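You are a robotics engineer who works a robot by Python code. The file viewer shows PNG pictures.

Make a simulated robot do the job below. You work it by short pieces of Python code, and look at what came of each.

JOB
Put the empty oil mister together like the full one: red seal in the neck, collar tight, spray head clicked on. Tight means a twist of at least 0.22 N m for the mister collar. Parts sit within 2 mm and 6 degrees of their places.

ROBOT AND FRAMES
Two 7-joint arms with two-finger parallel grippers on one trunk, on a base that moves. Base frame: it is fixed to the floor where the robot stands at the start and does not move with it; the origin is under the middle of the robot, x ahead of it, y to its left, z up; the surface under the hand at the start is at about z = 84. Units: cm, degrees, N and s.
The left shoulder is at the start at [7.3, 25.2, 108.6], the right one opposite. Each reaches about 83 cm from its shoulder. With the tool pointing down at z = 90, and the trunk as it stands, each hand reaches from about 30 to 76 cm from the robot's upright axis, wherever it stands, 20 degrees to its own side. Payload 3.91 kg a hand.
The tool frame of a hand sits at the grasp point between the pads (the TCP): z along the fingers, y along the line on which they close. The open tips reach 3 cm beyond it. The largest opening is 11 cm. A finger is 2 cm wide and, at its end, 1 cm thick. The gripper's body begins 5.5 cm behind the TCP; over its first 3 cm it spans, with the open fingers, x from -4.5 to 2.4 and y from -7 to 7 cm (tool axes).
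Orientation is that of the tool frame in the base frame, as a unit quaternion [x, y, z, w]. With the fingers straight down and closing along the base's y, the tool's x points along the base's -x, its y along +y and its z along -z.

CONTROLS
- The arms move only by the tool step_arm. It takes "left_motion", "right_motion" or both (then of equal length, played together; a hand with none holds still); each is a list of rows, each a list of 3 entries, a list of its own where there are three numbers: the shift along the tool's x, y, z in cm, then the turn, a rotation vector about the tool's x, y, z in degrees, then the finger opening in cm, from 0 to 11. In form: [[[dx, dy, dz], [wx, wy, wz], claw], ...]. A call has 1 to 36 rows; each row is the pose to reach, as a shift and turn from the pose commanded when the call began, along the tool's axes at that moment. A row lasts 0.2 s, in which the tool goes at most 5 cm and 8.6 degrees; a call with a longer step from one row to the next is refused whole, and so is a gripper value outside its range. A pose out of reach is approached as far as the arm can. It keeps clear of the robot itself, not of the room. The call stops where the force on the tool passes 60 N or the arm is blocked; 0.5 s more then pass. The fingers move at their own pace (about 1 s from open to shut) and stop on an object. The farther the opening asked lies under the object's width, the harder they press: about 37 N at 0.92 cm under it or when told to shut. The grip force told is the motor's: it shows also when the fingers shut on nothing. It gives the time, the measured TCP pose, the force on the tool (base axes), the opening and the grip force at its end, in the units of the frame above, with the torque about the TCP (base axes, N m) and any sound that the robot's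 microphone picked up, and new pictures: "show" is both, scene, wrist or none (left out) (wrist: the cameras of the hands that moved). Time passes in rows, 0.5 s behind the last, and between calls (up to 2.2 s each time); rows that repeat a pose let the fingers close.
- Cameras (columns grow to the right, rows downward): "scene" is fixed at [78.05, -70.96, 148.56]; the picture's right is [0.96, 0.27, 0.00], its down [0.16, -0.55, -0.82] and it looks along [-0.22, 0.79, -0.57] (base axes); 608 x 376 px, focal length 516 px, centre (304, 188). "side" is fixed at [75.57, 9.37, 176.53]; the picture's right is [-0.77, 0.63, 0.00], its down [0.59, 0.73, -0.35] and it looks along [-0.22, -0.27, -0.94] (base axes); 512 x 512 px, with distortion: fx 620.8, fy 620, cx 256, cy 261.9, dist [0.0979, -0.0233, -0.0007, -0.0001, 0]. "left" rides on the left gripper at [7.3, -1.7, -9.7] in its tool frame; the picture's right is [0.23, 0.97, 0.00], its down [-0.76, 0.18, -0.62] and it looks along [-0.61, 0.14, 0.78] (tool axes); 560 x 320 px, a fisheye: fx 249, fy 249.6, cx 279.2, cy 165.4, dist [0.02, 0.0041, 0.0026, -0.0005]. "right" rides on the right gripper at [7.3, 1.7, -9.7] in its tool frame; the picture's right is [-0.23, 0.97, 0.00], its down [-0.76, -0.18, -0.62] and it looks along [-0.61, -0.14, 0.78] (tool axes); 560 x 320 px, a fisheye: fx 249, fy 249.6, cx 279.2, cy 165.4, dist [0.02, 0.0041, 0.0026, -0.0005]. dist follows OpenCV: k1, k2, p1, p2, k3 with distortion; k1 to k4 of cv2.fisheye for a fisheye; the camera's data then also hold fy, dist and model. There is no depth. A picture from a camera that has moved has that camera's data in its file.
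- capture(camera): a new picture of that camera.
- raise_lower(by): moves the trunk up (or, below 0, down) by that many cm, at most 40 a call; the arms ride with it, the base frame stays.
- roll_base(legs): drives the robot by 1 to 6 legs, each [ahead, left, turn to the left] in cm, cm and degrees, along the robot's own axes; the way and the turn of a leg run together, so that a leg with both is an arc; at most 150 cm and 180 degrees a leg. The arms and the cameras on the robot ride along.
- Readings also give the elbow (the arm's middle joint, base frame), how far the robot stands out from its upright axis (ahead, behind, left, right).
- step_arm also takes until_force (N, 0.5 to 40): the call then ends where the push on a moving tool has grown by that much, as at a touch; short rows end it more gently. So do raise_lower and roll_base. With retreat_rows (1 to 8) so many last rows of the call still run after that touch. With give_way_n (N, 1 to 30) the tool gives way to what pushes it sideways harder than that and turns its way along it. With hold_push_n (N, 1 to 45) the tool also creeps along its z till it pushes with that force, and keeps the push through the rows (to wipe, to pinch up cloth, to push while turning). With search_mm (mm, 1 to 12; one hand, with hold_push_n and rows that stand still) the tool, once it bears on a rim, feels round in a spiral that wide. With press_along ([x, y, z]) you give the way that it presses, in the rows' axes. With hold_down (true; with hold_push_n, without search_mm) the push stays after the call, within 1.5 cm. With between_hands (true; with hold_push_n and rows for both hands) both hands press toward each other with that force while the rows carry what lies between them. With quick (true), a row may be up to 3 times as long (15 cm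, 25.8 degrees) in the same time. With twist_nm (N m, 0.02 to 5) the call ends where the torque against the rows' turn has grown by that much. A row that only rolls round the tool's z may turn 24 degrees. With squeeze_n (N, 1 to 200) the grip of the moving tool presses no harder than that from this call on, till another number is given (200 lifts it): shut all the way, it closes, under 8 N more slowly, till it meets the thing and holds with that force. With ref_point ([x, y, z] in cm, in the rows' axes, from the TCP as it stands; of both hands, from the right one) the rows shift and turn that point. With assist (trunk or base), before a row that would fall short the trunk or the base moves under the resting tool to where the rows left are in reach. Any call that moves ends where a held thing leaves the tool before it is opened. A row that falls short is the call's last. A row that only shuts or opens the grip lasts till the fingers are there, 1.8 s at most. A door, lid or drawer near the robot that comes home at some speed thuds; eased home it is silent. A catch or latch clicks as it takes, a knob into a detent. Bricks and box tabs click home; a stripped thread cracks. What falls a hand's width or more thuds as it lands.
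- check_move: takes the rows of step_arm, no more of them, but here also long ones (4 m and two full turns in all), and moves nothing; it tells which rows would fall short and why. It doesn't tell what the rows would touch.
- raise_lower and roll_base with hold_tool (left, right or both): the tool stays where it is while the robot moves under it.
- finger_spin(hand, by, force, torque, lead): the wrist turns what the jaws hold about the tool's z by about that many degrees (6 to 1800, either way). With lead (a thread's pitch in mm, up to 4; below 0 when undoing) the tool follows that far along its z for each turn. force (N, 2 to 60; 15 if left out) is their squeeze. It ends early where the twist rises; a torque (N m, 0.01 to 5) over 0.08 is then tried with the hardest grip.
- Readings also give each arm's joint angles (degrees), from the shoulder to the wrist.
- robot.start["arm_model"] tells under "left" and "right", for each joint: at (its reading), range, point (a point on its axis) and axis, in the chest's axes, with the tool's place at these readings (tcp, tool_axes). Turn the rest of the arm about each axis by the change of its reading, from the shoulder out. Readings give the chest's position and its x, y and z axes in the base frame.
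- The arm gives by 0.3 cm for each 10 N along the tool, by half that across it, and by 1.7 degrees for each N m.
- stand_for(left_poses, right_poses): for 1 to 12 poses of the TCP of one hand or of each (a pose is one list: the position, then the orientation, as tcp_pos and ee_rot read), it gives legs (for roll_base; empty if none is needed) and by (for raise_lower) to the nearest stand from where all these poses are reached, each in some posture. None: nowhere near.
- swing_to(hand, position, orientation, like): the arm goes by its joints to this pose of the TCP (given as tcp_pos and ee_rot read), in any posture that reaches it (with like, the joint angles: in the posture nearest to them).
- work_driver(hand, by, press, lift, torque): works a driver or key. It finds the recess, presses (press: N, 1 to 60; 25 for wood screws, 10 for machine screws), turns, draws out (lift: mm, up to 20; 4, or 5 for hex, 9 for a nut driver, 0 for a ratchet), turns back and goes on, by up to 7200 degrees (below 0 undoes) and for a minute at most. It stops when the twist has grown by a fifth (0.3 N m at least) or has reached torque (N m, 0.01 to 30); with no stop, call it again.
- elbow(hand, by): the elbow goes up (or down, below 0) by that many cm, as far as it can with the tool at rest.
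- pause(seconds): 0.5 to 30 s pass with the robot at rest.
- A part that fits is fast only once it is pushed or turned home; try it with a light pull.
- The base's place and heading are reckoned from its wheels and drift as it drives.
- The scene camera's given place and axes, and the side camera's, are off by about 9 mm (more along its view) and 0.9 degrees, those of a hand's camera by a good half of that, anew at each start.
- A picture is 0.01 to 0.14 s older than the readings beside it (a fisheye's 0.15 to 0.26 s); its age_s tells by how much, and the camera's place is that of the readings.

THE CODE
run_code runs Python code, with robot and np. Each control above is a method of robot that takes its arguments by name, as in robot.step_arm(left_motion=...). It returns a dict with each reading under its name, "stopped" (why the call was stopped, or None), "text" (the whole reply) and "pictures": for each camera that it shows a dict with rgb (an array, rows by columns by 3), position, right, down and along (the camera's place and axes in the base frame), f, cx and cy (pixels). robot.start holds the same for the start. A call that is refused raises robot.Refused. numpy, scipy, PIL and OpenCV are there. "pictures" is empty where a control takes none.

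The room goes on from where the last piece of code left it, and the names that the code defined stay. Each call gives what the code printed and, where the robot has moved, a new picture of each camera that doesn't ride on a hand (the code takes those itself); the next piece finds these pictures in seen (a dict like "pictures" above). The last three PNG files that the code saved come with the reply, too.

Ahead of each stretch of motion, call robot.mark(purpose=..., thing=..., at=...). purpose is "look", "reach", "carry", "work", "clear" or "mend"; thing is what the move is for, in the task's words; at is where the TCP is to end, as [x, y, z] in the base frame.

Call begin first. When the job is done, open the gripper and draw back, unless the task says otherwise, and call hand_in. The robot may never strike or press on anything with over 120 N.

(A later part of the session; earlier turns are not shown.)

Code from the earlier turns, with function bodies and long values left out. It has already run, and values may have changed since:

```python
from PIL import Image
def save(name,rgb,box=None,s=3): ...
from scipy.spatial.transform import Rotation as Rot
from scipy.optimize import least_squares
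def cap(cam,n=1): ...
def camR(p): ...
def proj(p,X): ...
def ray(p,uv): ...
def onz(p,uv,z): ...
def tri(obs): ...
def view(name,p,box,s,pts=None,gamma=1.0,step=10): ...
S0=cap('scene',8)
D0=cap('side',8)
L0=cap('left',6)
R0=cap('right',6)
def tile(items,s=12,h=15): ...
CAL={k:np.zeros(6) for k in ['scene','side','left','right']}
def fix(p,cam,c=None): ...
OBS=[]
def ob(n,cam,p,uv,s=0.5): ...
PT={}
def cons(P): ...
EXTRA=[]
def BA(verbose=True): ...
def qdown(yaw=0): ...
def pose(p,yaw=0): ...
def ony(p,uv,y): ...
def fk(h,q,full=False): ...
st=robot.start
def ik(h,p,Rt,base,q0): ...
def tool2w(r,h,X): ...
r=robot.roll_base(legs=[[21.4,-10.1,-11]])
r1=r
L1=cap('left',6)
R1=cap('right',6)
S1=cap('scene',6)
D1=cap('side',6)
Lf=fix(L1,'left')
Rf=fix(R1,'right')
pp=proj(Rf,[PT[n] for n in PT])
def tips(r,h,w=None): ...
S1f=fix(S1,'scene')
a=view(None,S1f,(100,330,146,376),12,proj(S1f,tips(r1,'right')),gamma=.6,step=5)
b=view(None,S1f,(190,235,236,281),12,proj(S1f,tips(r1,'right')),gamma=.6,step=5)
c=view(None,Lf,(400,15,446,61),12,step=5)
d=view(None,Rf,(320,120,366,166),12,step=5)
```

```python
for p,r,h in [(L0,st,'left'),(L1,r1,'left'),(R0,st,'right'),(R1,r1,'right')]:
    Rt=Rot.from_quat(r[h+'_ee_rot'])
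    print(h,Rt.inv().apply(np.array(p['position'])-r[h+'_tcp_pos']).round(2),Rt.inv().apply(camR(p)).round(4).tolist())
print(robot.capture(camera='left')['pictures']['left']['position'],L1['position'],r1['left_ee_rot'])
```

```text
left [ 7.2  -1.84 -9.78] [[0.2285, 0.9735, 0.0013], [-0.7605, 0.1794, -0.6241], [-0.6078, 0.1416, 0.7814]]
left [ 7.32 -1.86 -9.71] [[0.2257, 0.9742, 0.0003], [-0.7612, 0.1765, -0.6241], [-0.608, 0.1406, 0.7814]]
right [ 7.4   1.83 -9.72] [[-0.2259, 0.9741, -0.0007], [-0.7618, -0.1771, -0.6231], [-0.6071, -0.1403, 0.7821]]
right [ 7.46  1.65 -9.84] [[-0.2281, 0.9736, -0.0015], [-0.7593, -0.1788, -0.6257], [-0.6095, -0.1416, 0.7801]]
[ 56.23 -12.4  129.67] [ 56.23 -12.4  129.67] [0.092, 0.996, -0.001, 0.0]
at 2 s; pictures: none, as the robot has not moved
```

```python
MOUNT={'left':dict(L0,position=np.array([7.29,-1.73,-9.72]),right=[0.227,0.9739,0],down=[-0.761,0.1774,-0.624],along=[-0.6077,0.1416,0.7814]),
       'right':dict(R0,position=np.array([7.32,1.73,-9.72]),right=[-0.227,0.9739,0],down=[-0.761,-0.1774,-0.624],along=[-0.6077,-0.1416,0.7814])}
OLD={id(x) for x in (S0,D0,L0,R0,S1,D1)}
FOB=[] # cam,pic(None = own hand cam),reading,hand,(sx,sy),width,uv,sigma
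def fob(cam,p,r,h,sx,sy,uv,s=.6,w=None): FOB.append((cam,p,r,h,sx,sy,w if w is not None else r[h+'_width'],np.array(uv,float),s))
fob('left',None,r1,'left',1,-1,(200.4,102.6),.5);fob('left',None,r1,'left',1,1,(374,141.4),.5);fob('left',None,r1,'left',-1,1,(362.2,162.8),.8);fob('left',None,r1,'left',-1,-1,(198.5,128.5),2)
fob('right',None,r1,'right',1,1,(378.1,93),.8);fob('right',None,r1,'right',1,-1,(188.7,135.5),1.2)
for a in [(S1,r1,'left',1,1,(325.2,107.8)),(S1,r1,'left',-1,1,(337.3,110.5)),(S1,r1,'left',-1,-1,(302.8,146)),(S1,r1,'right',1,1,(199.3,264)),(S1,r1,'right',-1,1,(215.8,269.7)),(S1,r1,'right',-1,-1,(138.8,356.5)),(S0,st,'right',1,1,(151.7,148.7)),(S0,st,'right',-1,1,(165.7,149.8)),(S0,st,'right',-1,-1,(119.5,196.7))]: fob('scene',*a,s=1)
fob('side',D0,st,'right',-1,-1,(246.7,50.7),1);fob('side',D0,st,'right',-1,1,(308.3,114.5),1.2)
for n,uv,s in [('seal',(320.7,20.8),.3),('collar',(229.2,75.5),.3),('neck',(294.3,64.8),1),('h1',(277.6,27.6),.6),('h2t',(267.8,67.3),.6),('h4t',(315.8,40.5),.7),('standfoot',(325.5,124.8),.6),('stem',(338.4,166.9),.5),('flange',(335.5,155.8),1),('head',(271.1,142.6),.6),('mE',(357,171.3),.5),('mB',(421.9,35.7),.5)]: ob(n,'left',L1,uv,s)
for n,uv,s in [('collar',(427.4,57.3),.4),('neck',(508,30.4),.5),('h2',(450.6,33.6),.7),('h2t',(461,38.2),.8),('stem',(544.6,107.8),.8),('head',(464.2,110.8),.7),('mE',(522.3,111.7),.7),('mC',(340.5,143.8),.5),('standfoot',(498.5,77.8),.8)]: ob(n,'right',R1,uv,s)
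G=dict(drift=np.zeros(3),fing=np.array([.9,3.0]));NU={}
def drifted(p,d):
    Rz=Rot.from_euler('z',d[2],degrees=True).as_matrix();c=np.array([65,-10,0.])
    q=dict(p);q['position']=Rz@(np.array(p['position'])-c)+c+[d[0],d[1],0]
    for k in('right','down','along'): q[k]=Rz@np.array(p[k])
    return q
def full(p,cam,C=None,d=None,nu=None):
    c=(CAL[cam] if C is None else C[cam]).copy()
    nu=NU if nu is None else nu
    if id(p) in nu: c=c+nu[id(p)]
    q=fix(p,cam,c)
    if id(p) in OLD or cam in('scene','side'): q=drifted(q,G['drift'] if d is None else d)
    return q
def BA(verbose=True,show=None):
    names=sorted({o[0] for o in OBS});cams=list(CAL)
    hp=list({id(o[2]):1 for o in OBS if o[1] in('left','right')})
    for n in names:
        if n not in PT:
            o=[(full(p,c),uv) for m,c,p,uv,s in OBS if m==n]
            PT[n]=tri(o)[0] if len(o)>1 else onz(o[0][0],o[0][1],85.5)
    x0=np.concatenate([CAL[c] for c in cams]+[G['drift'],G['fing']]+[NU.get(i,np.zeros(6)) for i in hp]+[PT[n] for n in names])
    o1=29+6*len(hp)
    def un(x): return {c:x[6*i:6*i+6] for i,c in enumerate(cams)},x[24:27],x[27:29],{k:x[29+6*i:35+6*i] for i,k in enumerate(hp)},{n:x[o1+3*i:o1+3+3*i] for i,n in enumerate(names)}
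    def fres(C,d,fg,get):
        out=[]
        for cam,p,r,h,sx,sy,w,uv,s in FOB:
            X=np.array([sx*fg[0],sy*w/2,fg[1]])
            if p is None: out.append((proj(fix(MOUNT[cam],cam,C[cam]),X)[0]-uv))
            else:
                W=tool2w(r,h,X)
                if r is st: W=drifted(dict(position=W,right=[1,0,0],down=[1,0,0],along=[1,0,0]),d)['position']
                out.append(proj(get(p,cam),W)[0]-uv)
        return out
    def res(x):
        C,d,fg,nu,P=un(x);r=[];cache={}
        def get(p,c):
            if id(p) not in cache: cache[id(p)]=full(p,c,C,d,nu)
            return cache[id(p)]
        for n,c,p,uv,s in OBS: r+=list((proj(get(p,c),P[n])[0]-uv)/s)
        for e,o in zip(fres(C,d,fg,get),FOB): r+=list(e/o[-1])
        for c in cams:
            k=1 if c in('scene','side') else .55
            r+=list(C[c]/(k*np.array([.45,.45,.8,.55,.55,.55])))
        r+=list(d/[.6,.6,.5])+list((fg-[.95,3])/[.1,.06])
        for k in nu: r+=list(nu[k]/[.04,.04,.04,.08,.08,.08])
        r+=cons(P)
        for e in EXTRA: r+=list(np.atleast_1d(e(P)))
        return np.array(r)
    s=least_squares(res,x0,loss='soft_l1',f_scale=2,max_nfev=25)
    C,d,fg,nu,P=un(s.x);CAL.update(C);PT.update(P);NU.update(nu);G['drift']=d;G['fing']=fg
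    sd=np.sqrt(np.diag(np.linalg.pinv(s.jac.T@s.jac)));SD=un(sd)[-1]
    if verbose:
        print('cost',round(s.cost,1),'drift',d.round(2),'fing',fg.round(2))
        for c in cams: print(c,CAL[c].round(2),un(sd)[0][c].round(2))
        for n in (show or names): print(n,PT[n].round(2),SD[n].round(2),' '.join('%s(%.1f,%.1f)'%(c[:2],*(proj(full(p,c),PT[n])[0]-uv)) for m,c,p,uv,s_ in OBS if m==n))
        print('fingers',' '.join('%s(%.1f,%.1f)'%(o[0][:2],*e) for e,o in zip(fres(C,d,fg,full),FOB)))
BA()
```

```text
cost 31.7 drift [ 0.46 -0.42 -0.06] fing [0.93 3.  ]
scene [ 0.53 -0.41 -1.07 -0.11  0.07 -0.31] [0.23 0.2  0.24 0.16 0.17 0.14]
side [-0.22 -0.05  0.58  0.24 -0.38 -0.14] [0.26 0.29 0.24 0.19 0.18 0.15]
left [-0.54 -0.11 -0.46 -0.27 -0.13  0.48] [0.05 0.06 0.07 0.17 0.16 0.12]
right [-0.19  0.06  0.86  0.13  0.2  -0.5 ] [0.06 0.07 0.1  0.17 0.15 0.14]
collar [ 69.73 -21.31  87.58] [0.09 0.09 0.17] sc(-0.2,0.0) si(0.1,0.0) ri(-0.1,0.1) le(0.3,0.1) le(-0.1,0.1) ri(0.0,-0.0)
flange [79.91 -2.38 96.45] [0.11 0.13 0.17] sc(-0.1,0.1) si(0.0,0.1) le(-0.3,0.6)
fullhead [ 74.16 -31.66 100.99] [0.09 0.1  0.14] sc(-0.1,0.0) si(0.1,0.3) le(-0.7,0.4)
h1 [ 61.35 -13.17  85.52] [0.11 0.11 0.18] sc(0.3,0.0) ri(0.0,-0.4) le(-0.2,-0.6) le(0.0,0.3)
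h2 [ 67.61 -14.43  85.52] [0.1  0.11 0.18] sc(-0.0,-0.0) ri(-0.2,-0.7) ri(0.1,0.5)
h2t [ 67.61 -14.43  88.91] [0.1  0.1  0.18] sc(0.1,0.3) si(-0.2,-0.1) le(0.2,-0.3) ri(0.7,0.2)
h3t [68.93 -8.14 88.9 ] [0.13 0.16 0.18] sc(0.3,-0.0) si(0.3,-0.4)
h4t [62.61 -6.97 88.91] [0.11 0.13 0.18] sc(-0.7,-0.0) si(-0.0,0.5) le(-0.2,0.3)
head [ 83.82 -13.39  87.25] [0.13 0.12 0.21] sc(-0.1,0.5) si(0.0,-0.0) le(0.0,0.1) ri(0.8,0.2)
mA [ 49.27 -34.68  85.52] [0.11 0.13 0.18] si(0.3,0.1) ri(-0.2,0.6) le(-0.2,-0.0)
mB [58.82 13.62 85.51] [0.13 0.17 0.19] si(0.1,0.1) sc(-0.5,-0.1) ri(0.1,0.3) le(-0.2,0.1) le(0.3,-0.2)
mC [ 82.23 -41.11  85.52] [0.16 0.13 0.19] si(-0.1,-0.2) ri(-0.3,-0.1) ri(0.5,-0.5)
mE [91.73  7.23 85.52] [0.16 0.19 0.19] sc(0.3,-0.1) le(-0.2,-0.1) ri(-0.7,-0.1)
neck [ 65.1  -10.59  96.5 ] [0.1  0.12 0.17] sc(-0.1,-0.4) si(-0.3,-0.2) ri(1.2,0.4) le(0.1,1.1) ri(-0.2,-0.3)
seal [59.43 -6.09 86.43] [0.1  0.11 0.21] sc(0.0,0.1) si(-0.1,-0.1) le(0.1,-0.0)
standfoot [79.92 -2.38 85.53] [0.11 0.13 0.19] sc(-0.0,0.3) si(0.1,-0.0) le(1.1,-0.7) ri(-0.4,-0.5) le(0.3,0.1) ri(-0.2,0.2)
stem [79.91 -2.35 99.21] [0.11 0.12 0.15] sc(0.1,-0.2) si(0.0,-0.1) le(-0.1,-0.2) ri(-0.5,0.5)
fingers le(-0.1,0.2) le(-0.1,-0.5) le(0.2,0.2) le(-0.2,1.1) ri(-0.1,0.3) ri(-0.5,-1.3) sc(0.4,-0.6) sc(0.2,-0.8) sc(0.3,-1.3) sc(0.6,0.7) sc(-0.3,0.8) sc(0.2,-1.4) sc(0.9,0.1) sc(-0.7,0.8) sc(0.1,0.2) si(0.1,0.8) si(-1.3,-1.6)
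at 2 s; pictures: none, as the robot has not moved
```

```python
ex=np.array([np.cos(np.radians(-11.2)),np.sin(np.radians(-11.2)),0]);ey=np.array([-ex[1],ex[0],0]);ez=np.array([0,0,1.])
def circ(c,r,z=None,n=48):
    c=np.array(c,float).copy()
    if z is not None: c=np.r_[c[:2],z]
    a=np.linspace(0,2*np.pi,n,endpoint=False);return c+r*np.stack([np.cos(a),np.sin(a),0*a],1)
BC=np.array([65.11,-10.65,0])
def sq(c,h,z): 
    t=np.linspace(-h,h,9);return np.array([c+ez*z+a*ex+b*ey for s in(-h,h) for u in t for a,b in((s,u),(u,s))])
model=np.vstack([sq(BC,2.4,94.6),circ(BC,1.4,96.5,24),circ(BC,1.05,96.5,24)])
a=view(None,S0,(295,222,355,282),11,proj(full(S0,'scene'),model),step=5)
b=view(None,R1,(465,0,525,60),11,proj(full(R1,'right'),model),step=5)
c=view(None,L1,(262,25,322,85),11,proj(full(L1,'left'),model),step=5)
d=view(None,D0,(195,290,255,350),11,proj(full(D0,'side'),model),step=5)
Image.fromarray(np.vstack([np.hstack([a,b]),np.hstack([c,d])])).save('a.png')
```

```text
at 2 s; pictures: a.png
```

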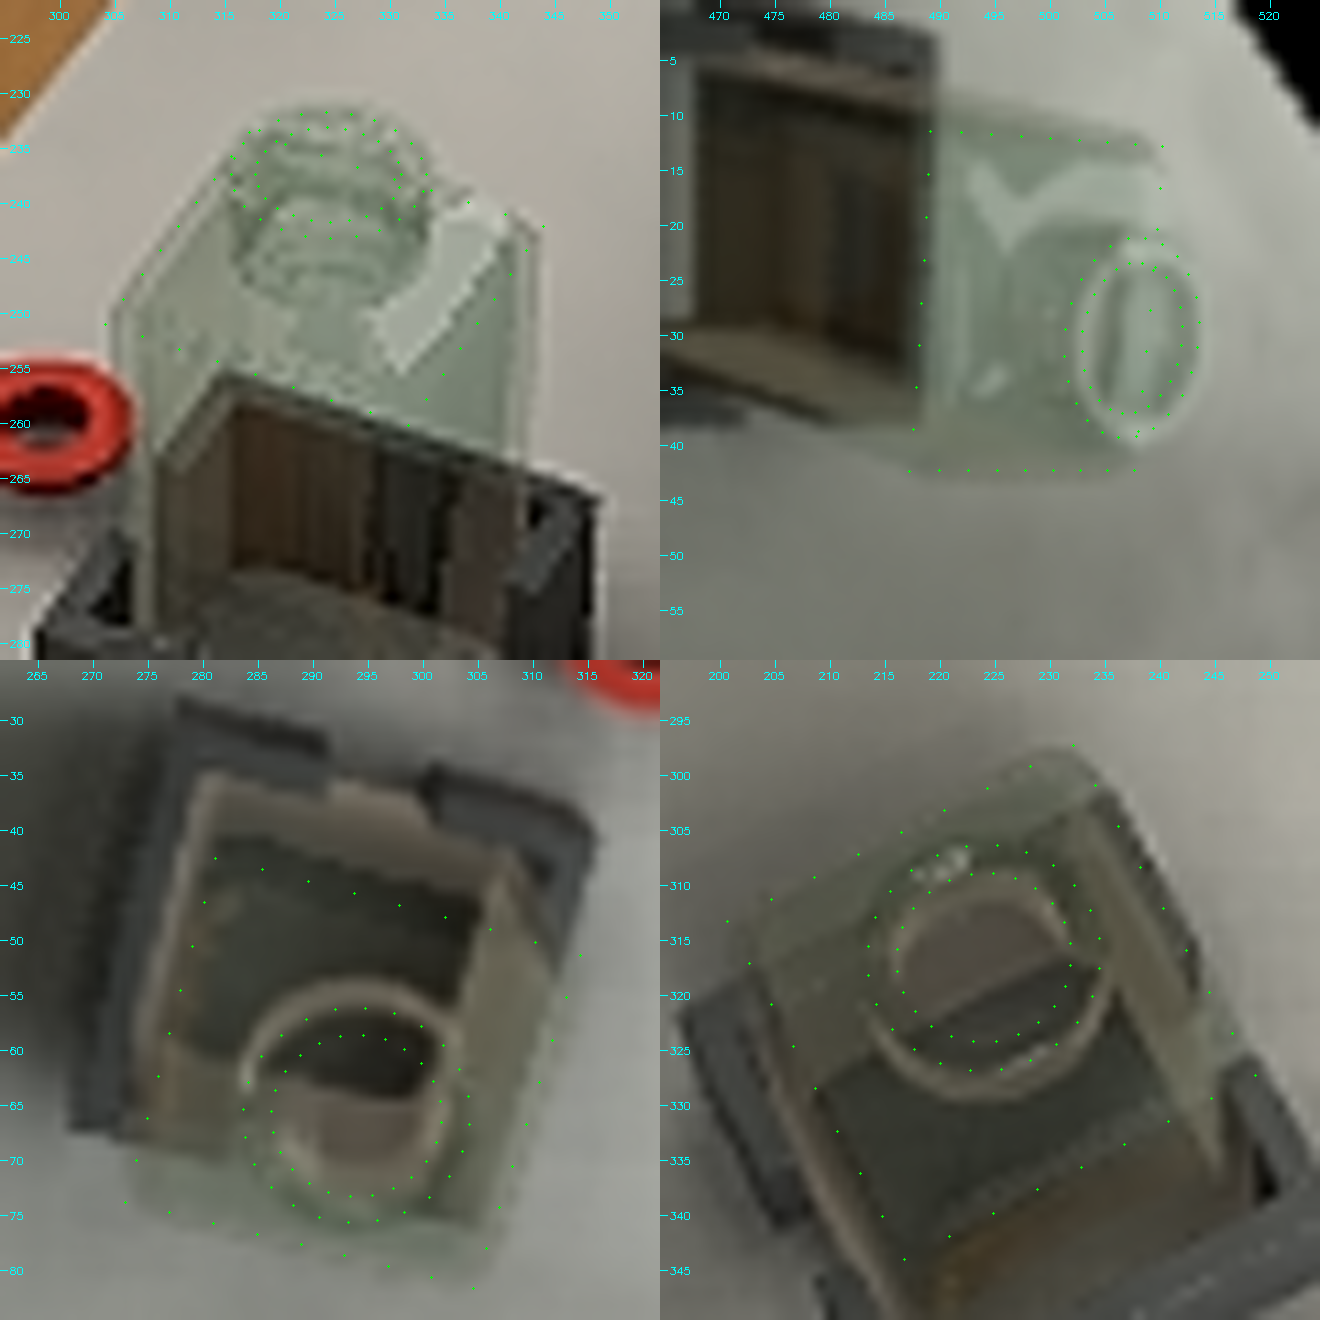

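```python
from scipy.spatial.transform import Slerp
from scipy.interpolate import PchipInterpolator
CMD=dict(p=np.array(r1['left_tcp_pos'],float),R=Rot.from_quat(r1['left_ee_rot']),w=11.0)
def rows_for(wps,v=3.2,wv=7.0,ease=True,nmin=2):
    # wps: list of (pos, Rot, width); one smooth path through them
    Ps=[CMD['p']]+[np.array(w[0],float) for w in wps];Rs=[CMD['R']]+[w[1] for w in wps];Ws=[CMD['w']]+[w[2] for w in wps]
    seg=[max(np.linalg.norm(Ps[i+1]-Ps[i])/v,np.degrees((Rs[i].inv()*Rs[i+1]).magnitude())/wv,.05) for i in range(len(wps))]
    t=np.r_[0,np.cumsum(seg)];T=t[-1]
    fp=PchipInterpolator(t,np.array(Ps));sl=Slerp(t,Rot.concatenate(Rs))
    n=max(nmin,int(np.ceil(T))+(2 if ease else 0))
    while True:
        sp=np.ones(n)
        if ease and n>=4: sp[0]=.4;sp[1]=.8;sp[-1]=.3;sp[-2]=.7
        ts=np.minimum(np.cumsum(sp)/sp.sum()*T,T)
        pp=np.vstack([Ps[0],fp(ts)]);rr=sl(np.r_[0,ts])
        if np.linalg.norm(np.diff(pp,axis=0),axis=1).max()<4.9 and np.degrees((rr[:-1].inv()*rr[1:]).magnitude()).max()<8.5: break
        n+=1
    Ri=CMD['R'].inv()
    return [[Ri.apply(fp(s)-CMD['p']).round(4).tolist(),np.degrees((Ri*sl(s)).as_rotvec()).round(4).tolist(),float(np.interp(s,t,Ws))] for s in ts]
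LAST={}
def rep(r):
    Rm=Rot.from_quat(r['left_ee_rot']);e=(Rm*qdown(0).inv()).as_euler('ZYX',degrees=True)
    print('t',r['time'],'stop',r['stopped'],'pos',r['left_tcp_pos'],'ypr',e.round(1),'F',r['left_wrist_force'],'M',r['left_moment'],'w',r['left_width'],'g',r['left_grasp_force'],'q',r['left_joint angles'])
    for l in r['text'].split('\n'):
        if not any(l.startswith(k) for k in('time','left_','right_','trunk','robot x','stands','chest')): print('  >',l)
    LAST['r']=r
def sync(r):
    CMD['p']=np.array(r['left_tcp_pos'],float);CMD['R']=Rot.from_quat(r['left_ee_rot'])
def go(wps,v=3.2,wv=7.0,ease=True,nmin=2,hold=0,**kw):
    rows=rows_for(wps,v,wv,ease,nmin);rows+=[rows[-1]]*hold
    r=robot.step_arm(left_motion=rows,**kw);rep(r)
    CMD['w']=wps[-1][2]
    pm=np.array(r['left_tcp_pos']);tg=np.array(wps[-1][0],float)
    if r['stopped'] or np.linalg.norm(pm-tg)>.6: sync(r)
    else: CMD['p']=tg;CMD['R']=wps[-1][1]
    print('  rows',len(rows),'meas-target',(pm-tg).round(2))
    return r
Y=5
wp=[((59.35,-6.1,104),qdown(Y),9.0)]
print(robot.check_move(left_motion=rows_for(wp+[((59.35,-6.1,88.8),qdown(Y),4.5)]))['text'])
robot.mark(purpose="reach",thing="red seal",at=[59.35,-6.1,88.8])
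r2=go(wp)
L2=cap('left',6)
view('a.png',L2,(120,0,480,240),4,proj(full(L2,'left'),[PT[n] for n in PT]),step=20)
```

```text
every row is in reach
t 4.3 stop None pos [59.48, -6.01, 104.06] ypr [ 4.9 -0.3 -0.2] F [0.0, 0.0, -0.3] M [0.01, -0.02, 0.02] w 9.08 g 0.0 q [142.1, 38.1, -84.9, 124.5, 114.0, -95.2, 103.9]
  > left joints allow a turn about the tool's z of: [280.0, -80.0]
  rows 8 meas-target [0.13 0.09 0.06]
at 4 s; pictures: scene, side, a.png
```

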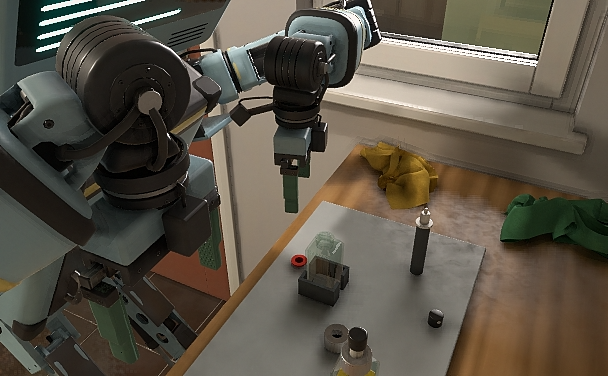

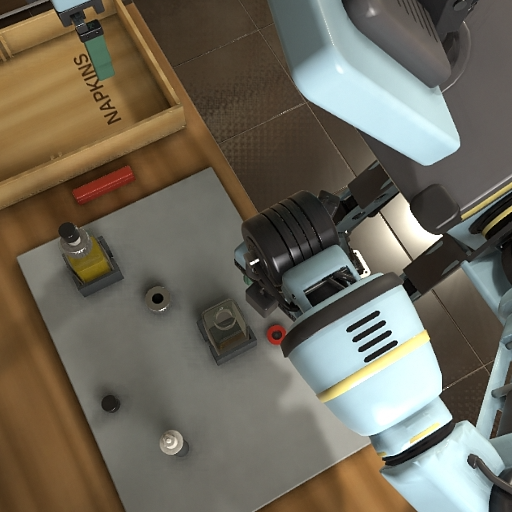

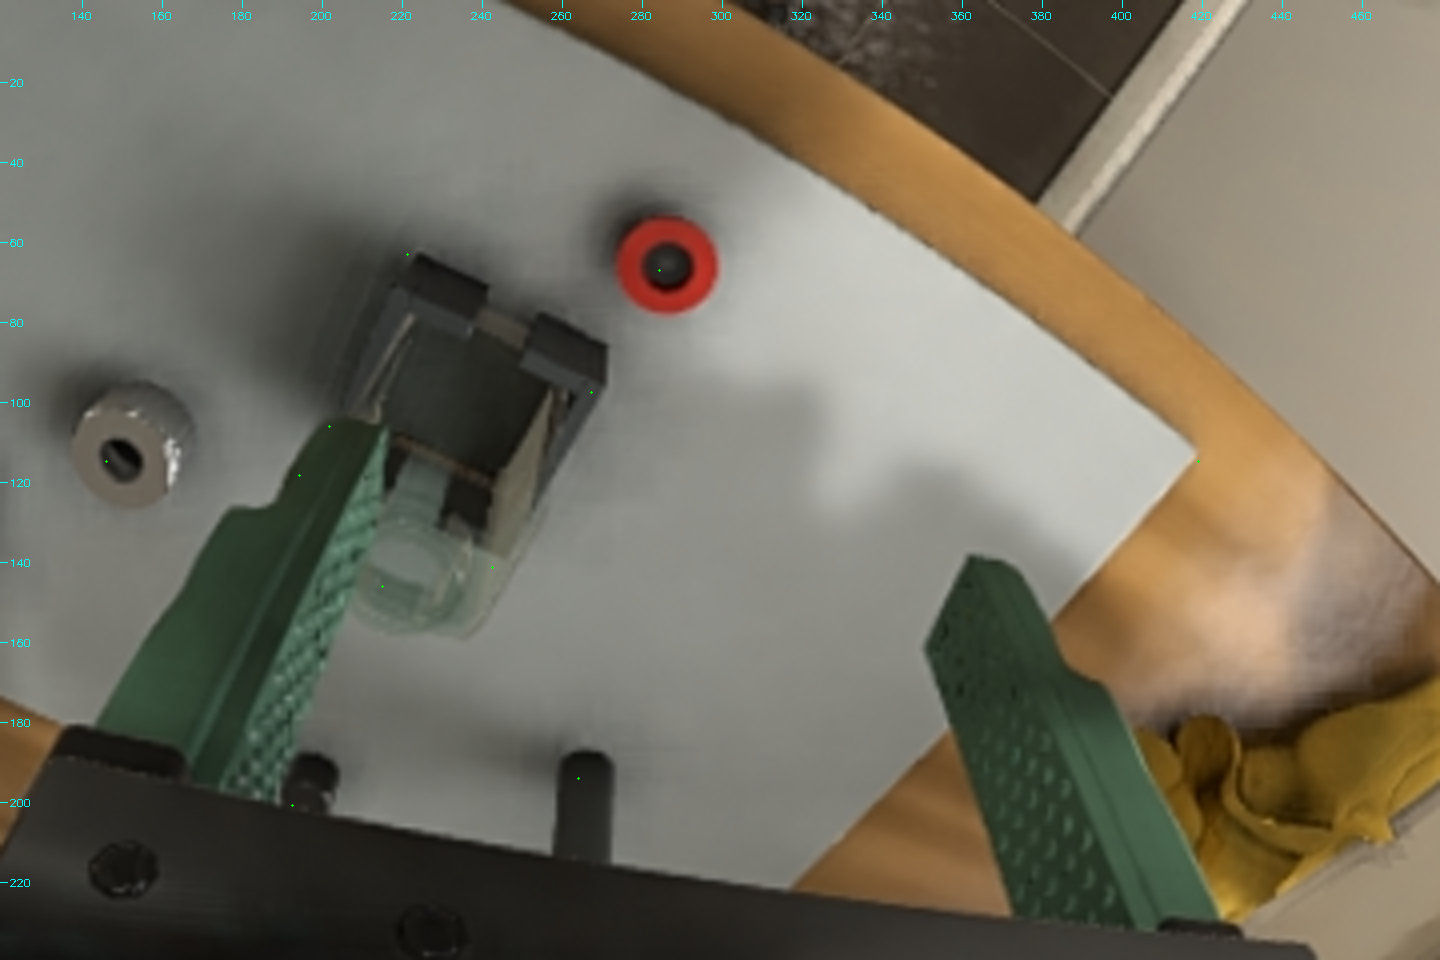

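```python
view('a.png',L2,(195,45,305,165),10,step=5,gamma=.8)
a=view(None,L2,(130,90,175,135),12,step=5);b=view(None,L2,(340,128,385,173),12,step=5);c=view(None,L2,(398,90,443,135),12,step=5);d=view(None,L2,(245,175,290,220),12,step=5)
Image.fromarray(np.vstack([np.hstack([a,b]),np.hstack([c,d])])).save('b.png')
S2=cap('scene',6)
view('c.png',S2,(270,160,320,220),16,proj(full(S2,'scene'),tips(r2,'left')),gamma=.7,step=5)
```

```text
at 4 s; pictures: a.png, b.png, c.png
```

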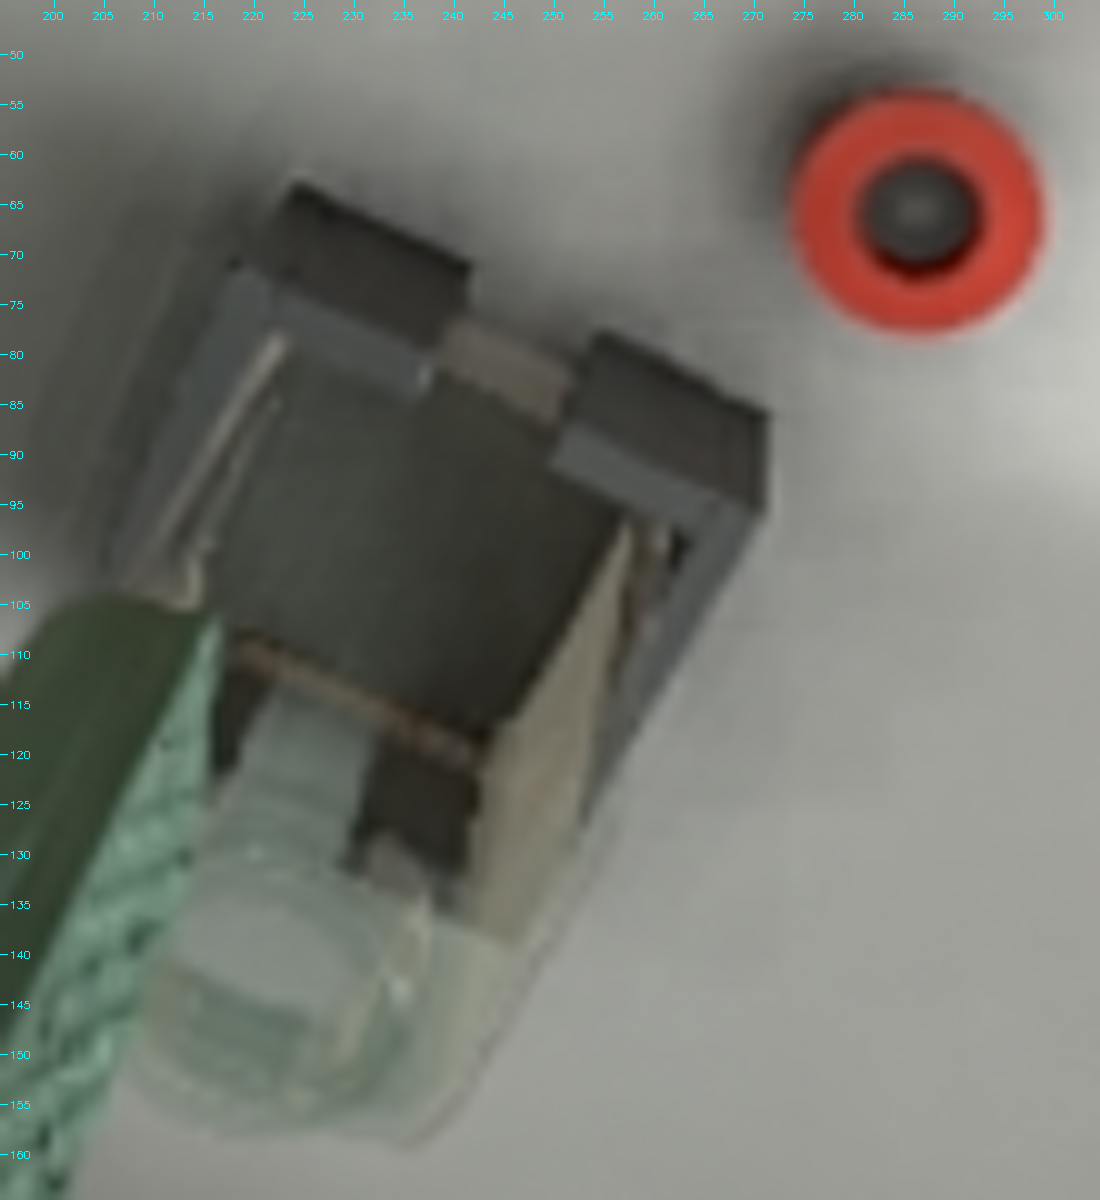

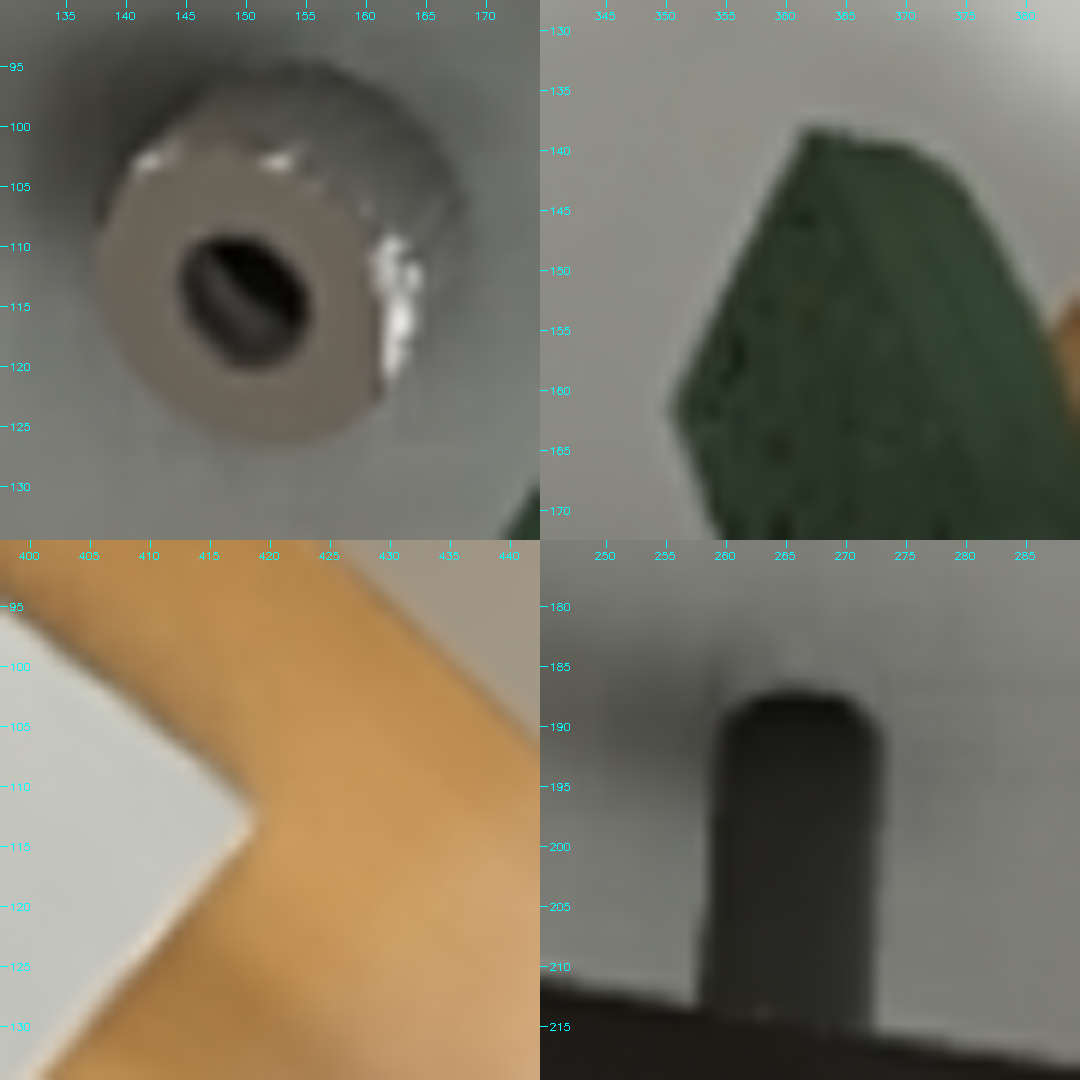

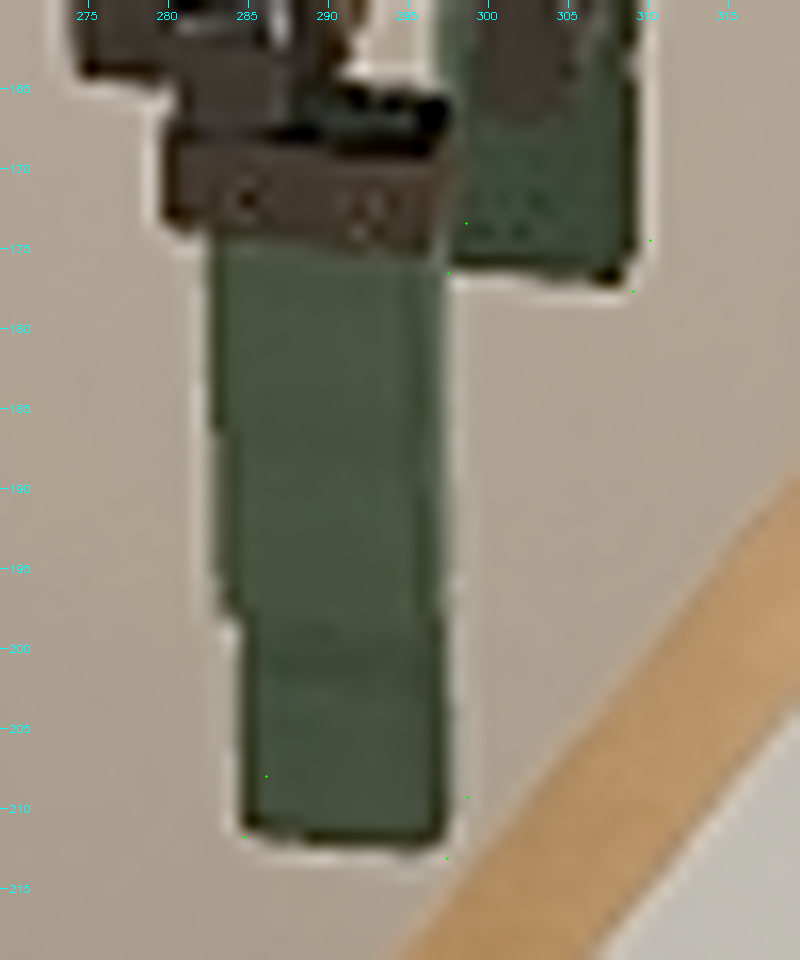

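```python
for n,uv,s in [('seal',(286.5,66.1),.3),('collar',(149.9,114.5),.3),('neck',(220.5,145),1.2),('h1',(224,62.3),.5),('h4t',(271,96),.6),('mB',(419.3,112.8),.5),('standfoot',(266.2,191.7),.6)]: ob(n,'left',L2,uv,s)
fob('left',None,r2,'left',1,-1,(216.8,106),.5);fob('left',None,r2,'left',1,1,(361.8,137.8),.5);fob('left',None,r2,'left',-1,1,(350.4,161.5),.6)
fob('scene',S2,r2,'left',-1,1,(308.6,177.5),.8)
BA()
```

```text
cost 49.2 drift [ 0.3  -0.24  0.13] fing [0.95 3.  ]
scene [ 0.65 -0.57 -1.55  0.13  0.06 -0.41] [0.22 0.19 0.22 0.14 0.16 0.14]
side [-0.31 -0.04  0.23  0.36 -0.41 -0.16] [0.26 0.29 0.22 0.19 0.18 0.15]
left [-0.62 -0.13 -0.47 -0.32 -0.34  0.37] [0.05 0.06 0.06 0.15 0.15 0.11]
right [-0.16  0.06  0.87 -0.    0.28 -0.4 ] [0.06 0.07 0.1  0.15 0.15 0.13]
collar [ 69.79 -21.11  87.1 ] [0.08 0.07 0.14] sc(0.0,0.2) si(0.3,0.4) ri(0.1,-0.0) le(0.5,0.2) le(0.3,0.2) ri(0.1,-0.0) le(-0.6,-0.2)
flange [79.99 -2.07 96.1 ] [0.1  0.11 0.15] sc(-0.2,0.0) si(-0.0,0.1) le(-0.0,0.5)
fullhead [ 74.25 -31.53 100.74] [0.09 0.1  0.14] sc(-0.1,0.1) si(0.2,0.4) le(-0.9,0.9)
h1 [ 61.31 -12.99  85.02] [0.08 0.08 0.15] sc(0.4,0.3) ri(-0.1,-0.4) le(0.0,-0.6) le(0.0,0.4) le(0.1,-0.1)
h2 [ 67.61 -14.21  85.02] [0.09 0.09 0.15] sc(0.0,0.1) ri(-0.3,-0.7) ri(-0.1,0.5)
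h2t [ 67.61 -14.22  88.46] [0.08 0.09 0.15] sc(0.2,0.5) si(-0.1,-0.1) le(0.4,-0.3) ri(0.5,0.1)
h3t [68.93 -7.89 88.46] [0.12 0.14 0.15] sc(0.3,0.0) si(0.4,-0.4)
h4t [62.51 -6.68 88.46] [0.08 0.09 0.15] sc(-0.8,-0.1) si(0.4,0.6) le(0.1,0.0) le(-0.4,0.2)
head [ 83.97 -13.15  86.79] [0.12 0.1  0.18] sc(-0.2,0.6) si(0.0,-0.0) le(0.1,0.1) ri(0.8,0.2)
mA [ 49.2  -34.7   85.02] [0.1  0.12 0.15] si(0.2,0.1) ri(-0.1,0.5) le(-0.2,-0.1)
mB [58.69 14.02 85.  ] [0.09 0.13 0.15] si(-0.1,0.1) sc(-0.5,-0.2) ri(-0.0,0.5) le(-0.1,-0.0) le(-0.3,-0.4) le(0.5,0.4)
mC [ 82.44 -41.1   85.02] [0.15 0.12 0.15] si(-0.2,-0.2) ri(-0.3,-0.2) ri(0.6,-0.4)
mE [91.9   7.67 85.02] [0.14 0.16 0.15] sc(0.3,-0.2) le(-0.3,-0.4) ri(-0.5,-0.1)
neck [ 65.09 -10.33  96.16] [0.08 0.09 0.14] sc(0.0,-0.4) si(-0.2,0.1) ri(1.2,0.5) le(0.8,1.2) ri(-0.2,-0.4) le(-0.9,-0.2)
seal [59.35 -5.86 85.97] [0.07 0.08 0.17] sc(0.0,0.1) si(-0.1,-0.2) le(-0.1,-0.0) le(0.1,0.1)
standfoot [80.   -2.07 85.02] [0.1  0.1  0.15] sc(-0.2,0.4) si(0.1,-0.2) le(1.1,-0.8) ri(-0.5,-0.4) le(0.2,-0.2) ri(-0.3,0.1) le(0.0,0.8)
stem [80.   -2.06 98.91] [0.09 0.1  0.13] sc(0.1,-0.2) si(-0.2,-0.1) le(0.2,-0.4) ri(-0.4,0.5)
fingers le(0.3,0.5) le(0.2,-0.4) le(0.2,0.8) le(0.1,2.1) ri(-0.0,0.5) ri(-0.7,-1.2) sc(-0.1,-0.5) sc(0.0,-0.7) sc(0.0,-1.0) sc(0.2,0.7) sc(-0.4,0.9) sc(0.7,-1.6) sc(0.6,-0.3) sc(-0.7,0.4) sc(0.7,-0.3) si(0.3,0.4) si(-1.3,-2.2) le(-0.1,-0.0) le(-0.5,-0.2) le(-0.5,-0.6) sc(0.2,-0.3)
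at 4 s; pictures: none, as the robot has not moved
```

```python
r3=go([((59.2,-5.92,92.0),qdown(Y),4.6)])
L3=cap('left',6);S3=cap('scene',6)
view('a.png',L3,(130,40,370,220),5,proj(full(L3,'left'),[PT[n] for n in PT]),step=10,gamma=.8)
view('b.png',S3,(260,170,370,310),8,proj(full(S3,'scene'),tips(r3,'left')),gamma=.7)
```

```text
t 5.8 stop None pos [59.38, -5.88, 91.9] ypr [ 5.  -0.1 -0. ] F [0.3, 0.1, 0.3] M [0.0, -0.01, -0.01] w 4.64 g 0.2 q [131.0, 38.8, -95.8, 131.1, 96.3, -85.4, 107.3]
  > left joints allow a turn about the tool's z of: [280.0, -60.0]
  rows 6 meas-target [ 0.18  0.04 -0.1 ]
at 6 s; pictures: scene, side, a.png, b.png
```

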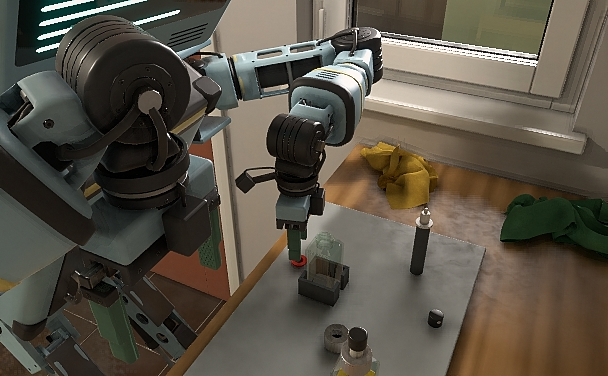

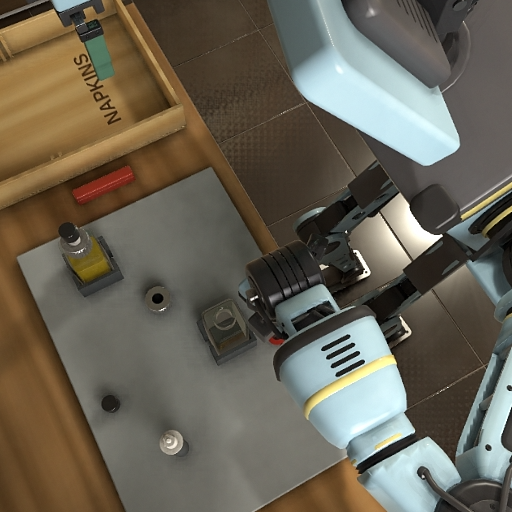

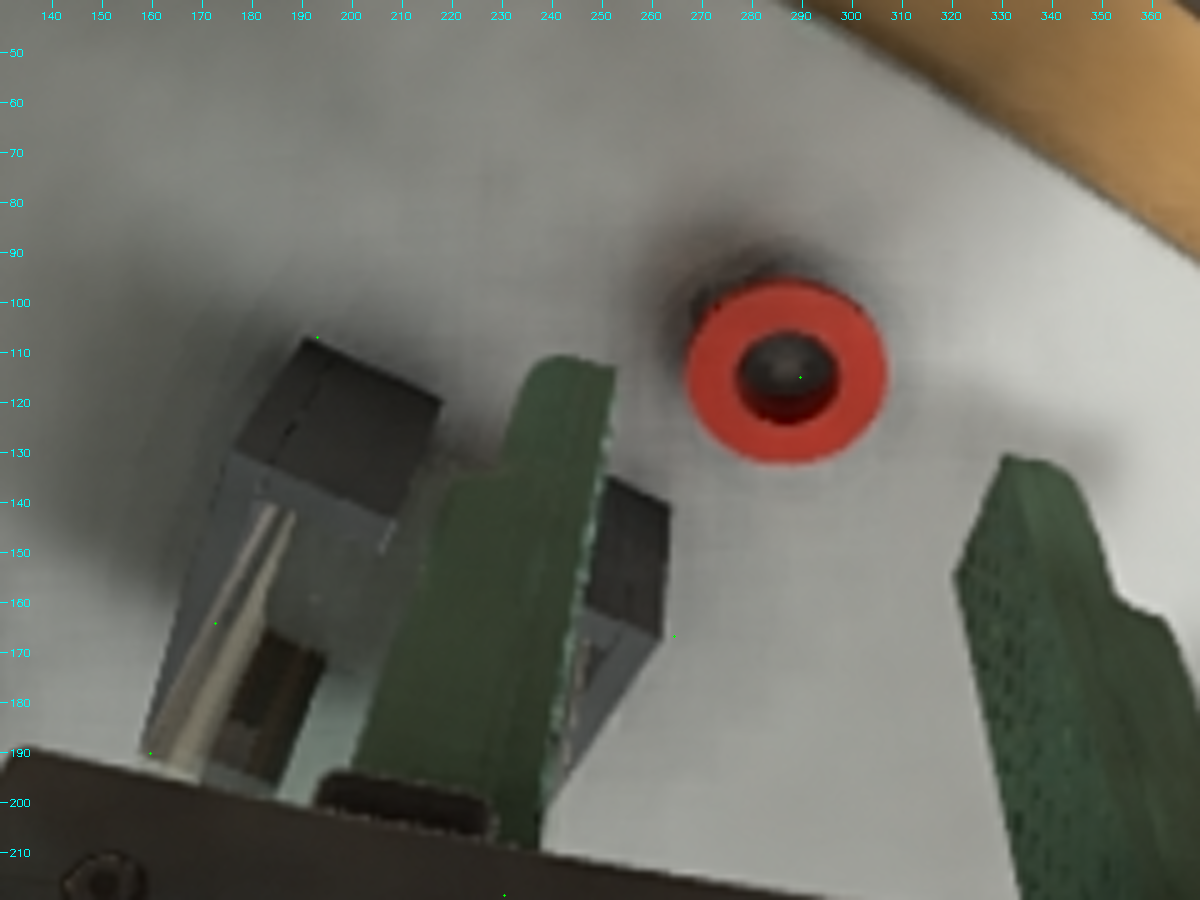

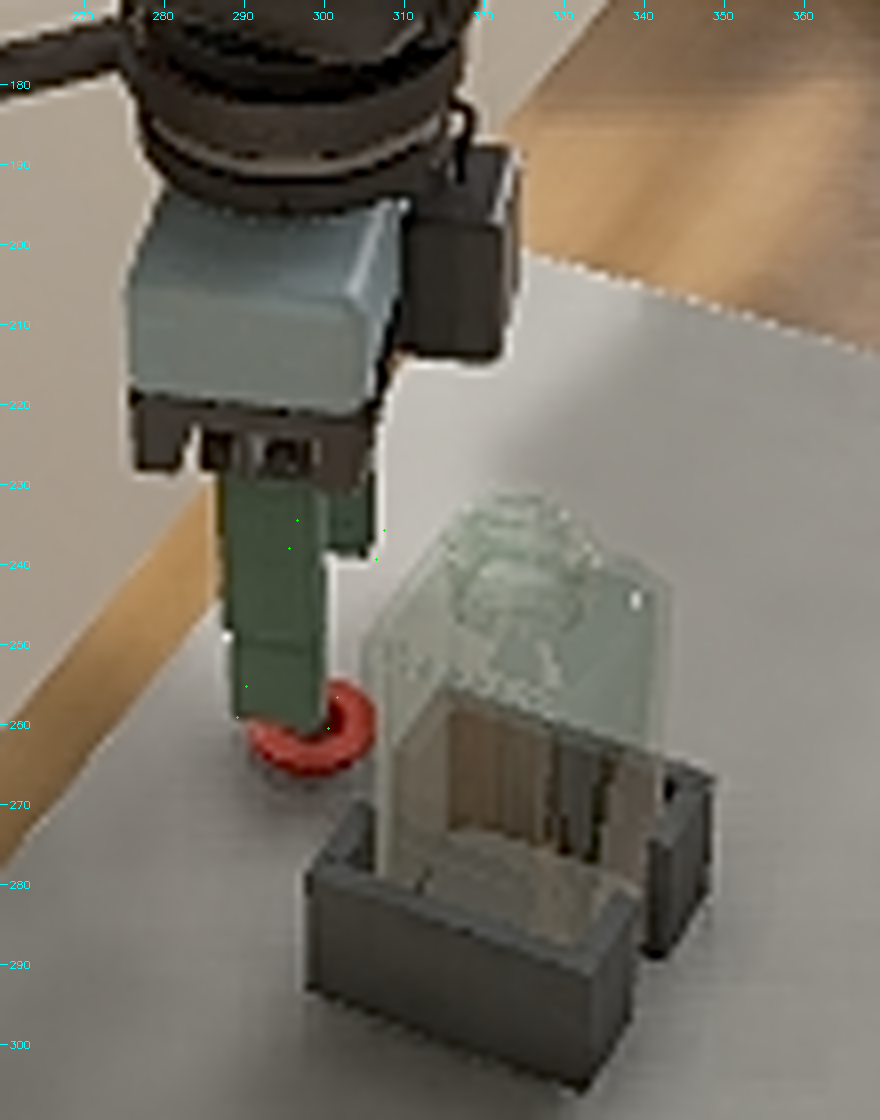

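```python
def mount_of(p,r,h='left'):
    Rt=Rot.from_quat(r[h+'_ee_rot'])
    return Rt.inv().apply(np.array(p['position'])-r[h+'_tcp_pos']).round(2),np.degrees(Rot.from_matrix(Rt.inv().apply(camR(p))@camR(MOUNT[h]).T).as_rotvec()).round(2)
for p,r in [(L0,st),(L1,r1),(L2,r2),(L3,r3)]: print(mount_of(p,r))
from scipy.ndimage import map_coordinates
def edges(p,cam,c,r,chan,sign,span=4,n=48,thr=0,mask=None,q=None):
    q=q or full(p,cam);uv=proj(q,circ(c,r,n=n));uo=proj(q,circ(c,r*1.05,n=n));out=[]
    img=chan(np.asarray(p['rgb'],float));s=np.arange(-span,span+.01,.25)
    for i,(a,b) in enumerate(zip(uv,uo)):
        t=uv[(i+1)%n]-uv[i-1];d=np.array([t[1],-t[0]]);d/=np.linalg.norm(d)
        if d@(b-a)<0:d=-d
        v=map_coordinates(img,[a[1]+s*d[1],a[0]+s*d[0]],order=3,mode='nearest');g=np.gradient(v)*4
        g=g*sign if sign else abs(g)
        k=g.argmax()
        if 1<k<len(s)-2 and g[k]>thr:
            lo,hi=max(k-5,0),min(k+6,len(s));w=np.maximum(g[lo:hi]-.5*g[k],0);e=a+d*(w@s[lo:hi]/w.sum())
            if mask is None or mask(e): out.append(e)
    return np.array(out)
def fitcirc(q,E,z):
    X=np.array([onz(q,e,z) for e in E])[:,:2]
    s=least_squares(lambda x:np.hypot(*(X-x[:2]).T)-x[2],[*X.mean(0),1],loss='soft_l1',f_scale=.02);return s.x,np.std(s.fun)
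red=lambda a:a[...,0]-(a[...,1]+a[...,2])/2
for p,cam in [(L1,'left'),(L2,'left'),(L3,'left'),(D0,'side')]:
    q=full(p,cam);c=PT['seal'].copy()
    for it in range(2):
        E=edges(p,cam,c,1.5,red,-1);x,sd=fitcirc(q,E,c[2]);c[:2]=x[:2]
    E2=edges(p,cam,c,.75,red,1,span=2.5);x2,sd2=fitcirc(q,E2,c[2])
    print(cam,x.round(3),sd.round(3),x2.round(3),sd2.round(3),proj(q,c).round(2))
a=view(None,L3,(235,100,270,135),15,step=5,gamma=.8);b=view(None,L3,(312,125,347,160),15,step=5,gamma=.8);c=view(None,L3,(170,100,205,135),15,step=5,gamma=.8);d=view(None,L3,(240,135,275,170),15,step=5,gamma=.8)
Image.fromarray(np.vstack([np.hstack([a,b]),np.hstack([c,d])])).save('b.png')
```

```text
(array([ 7.2 , -1.84, -9.78]), array([0.01, 0.  , 0.12]))
(array([ 7.32, -1.86, -9.71]), array([ 0.  ,  0.06, -0.05]))
(array([ 7.29, -1.77, -9.73]), array([-0.26, -0.2 , -0.03]))
(array([ 7.48, -1.96, -9.87]), array([-0.05, -0.07, -0.2 ]))
left [59.372 -5.86   1.445] 0.005 [59.383 -5.847  0.703] 0.006 [[320.63  20.9 ]]
left [59.357 -5.891  1.438] 0.005 [59.353 -5.885  0.72 ] 0.011 [[286.39  66.15]]
left [59.391 -6.049  1.464] 0.016 [59.424 -6.031  0.75 ] 0.01 [[286.9  114.84]]
side [59.383 -5.798  1.463] 0.011 [59.396 -5.773  0.722] 0.022 [[276.37 334.46]]
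at 6 s; pictures: b.png
```

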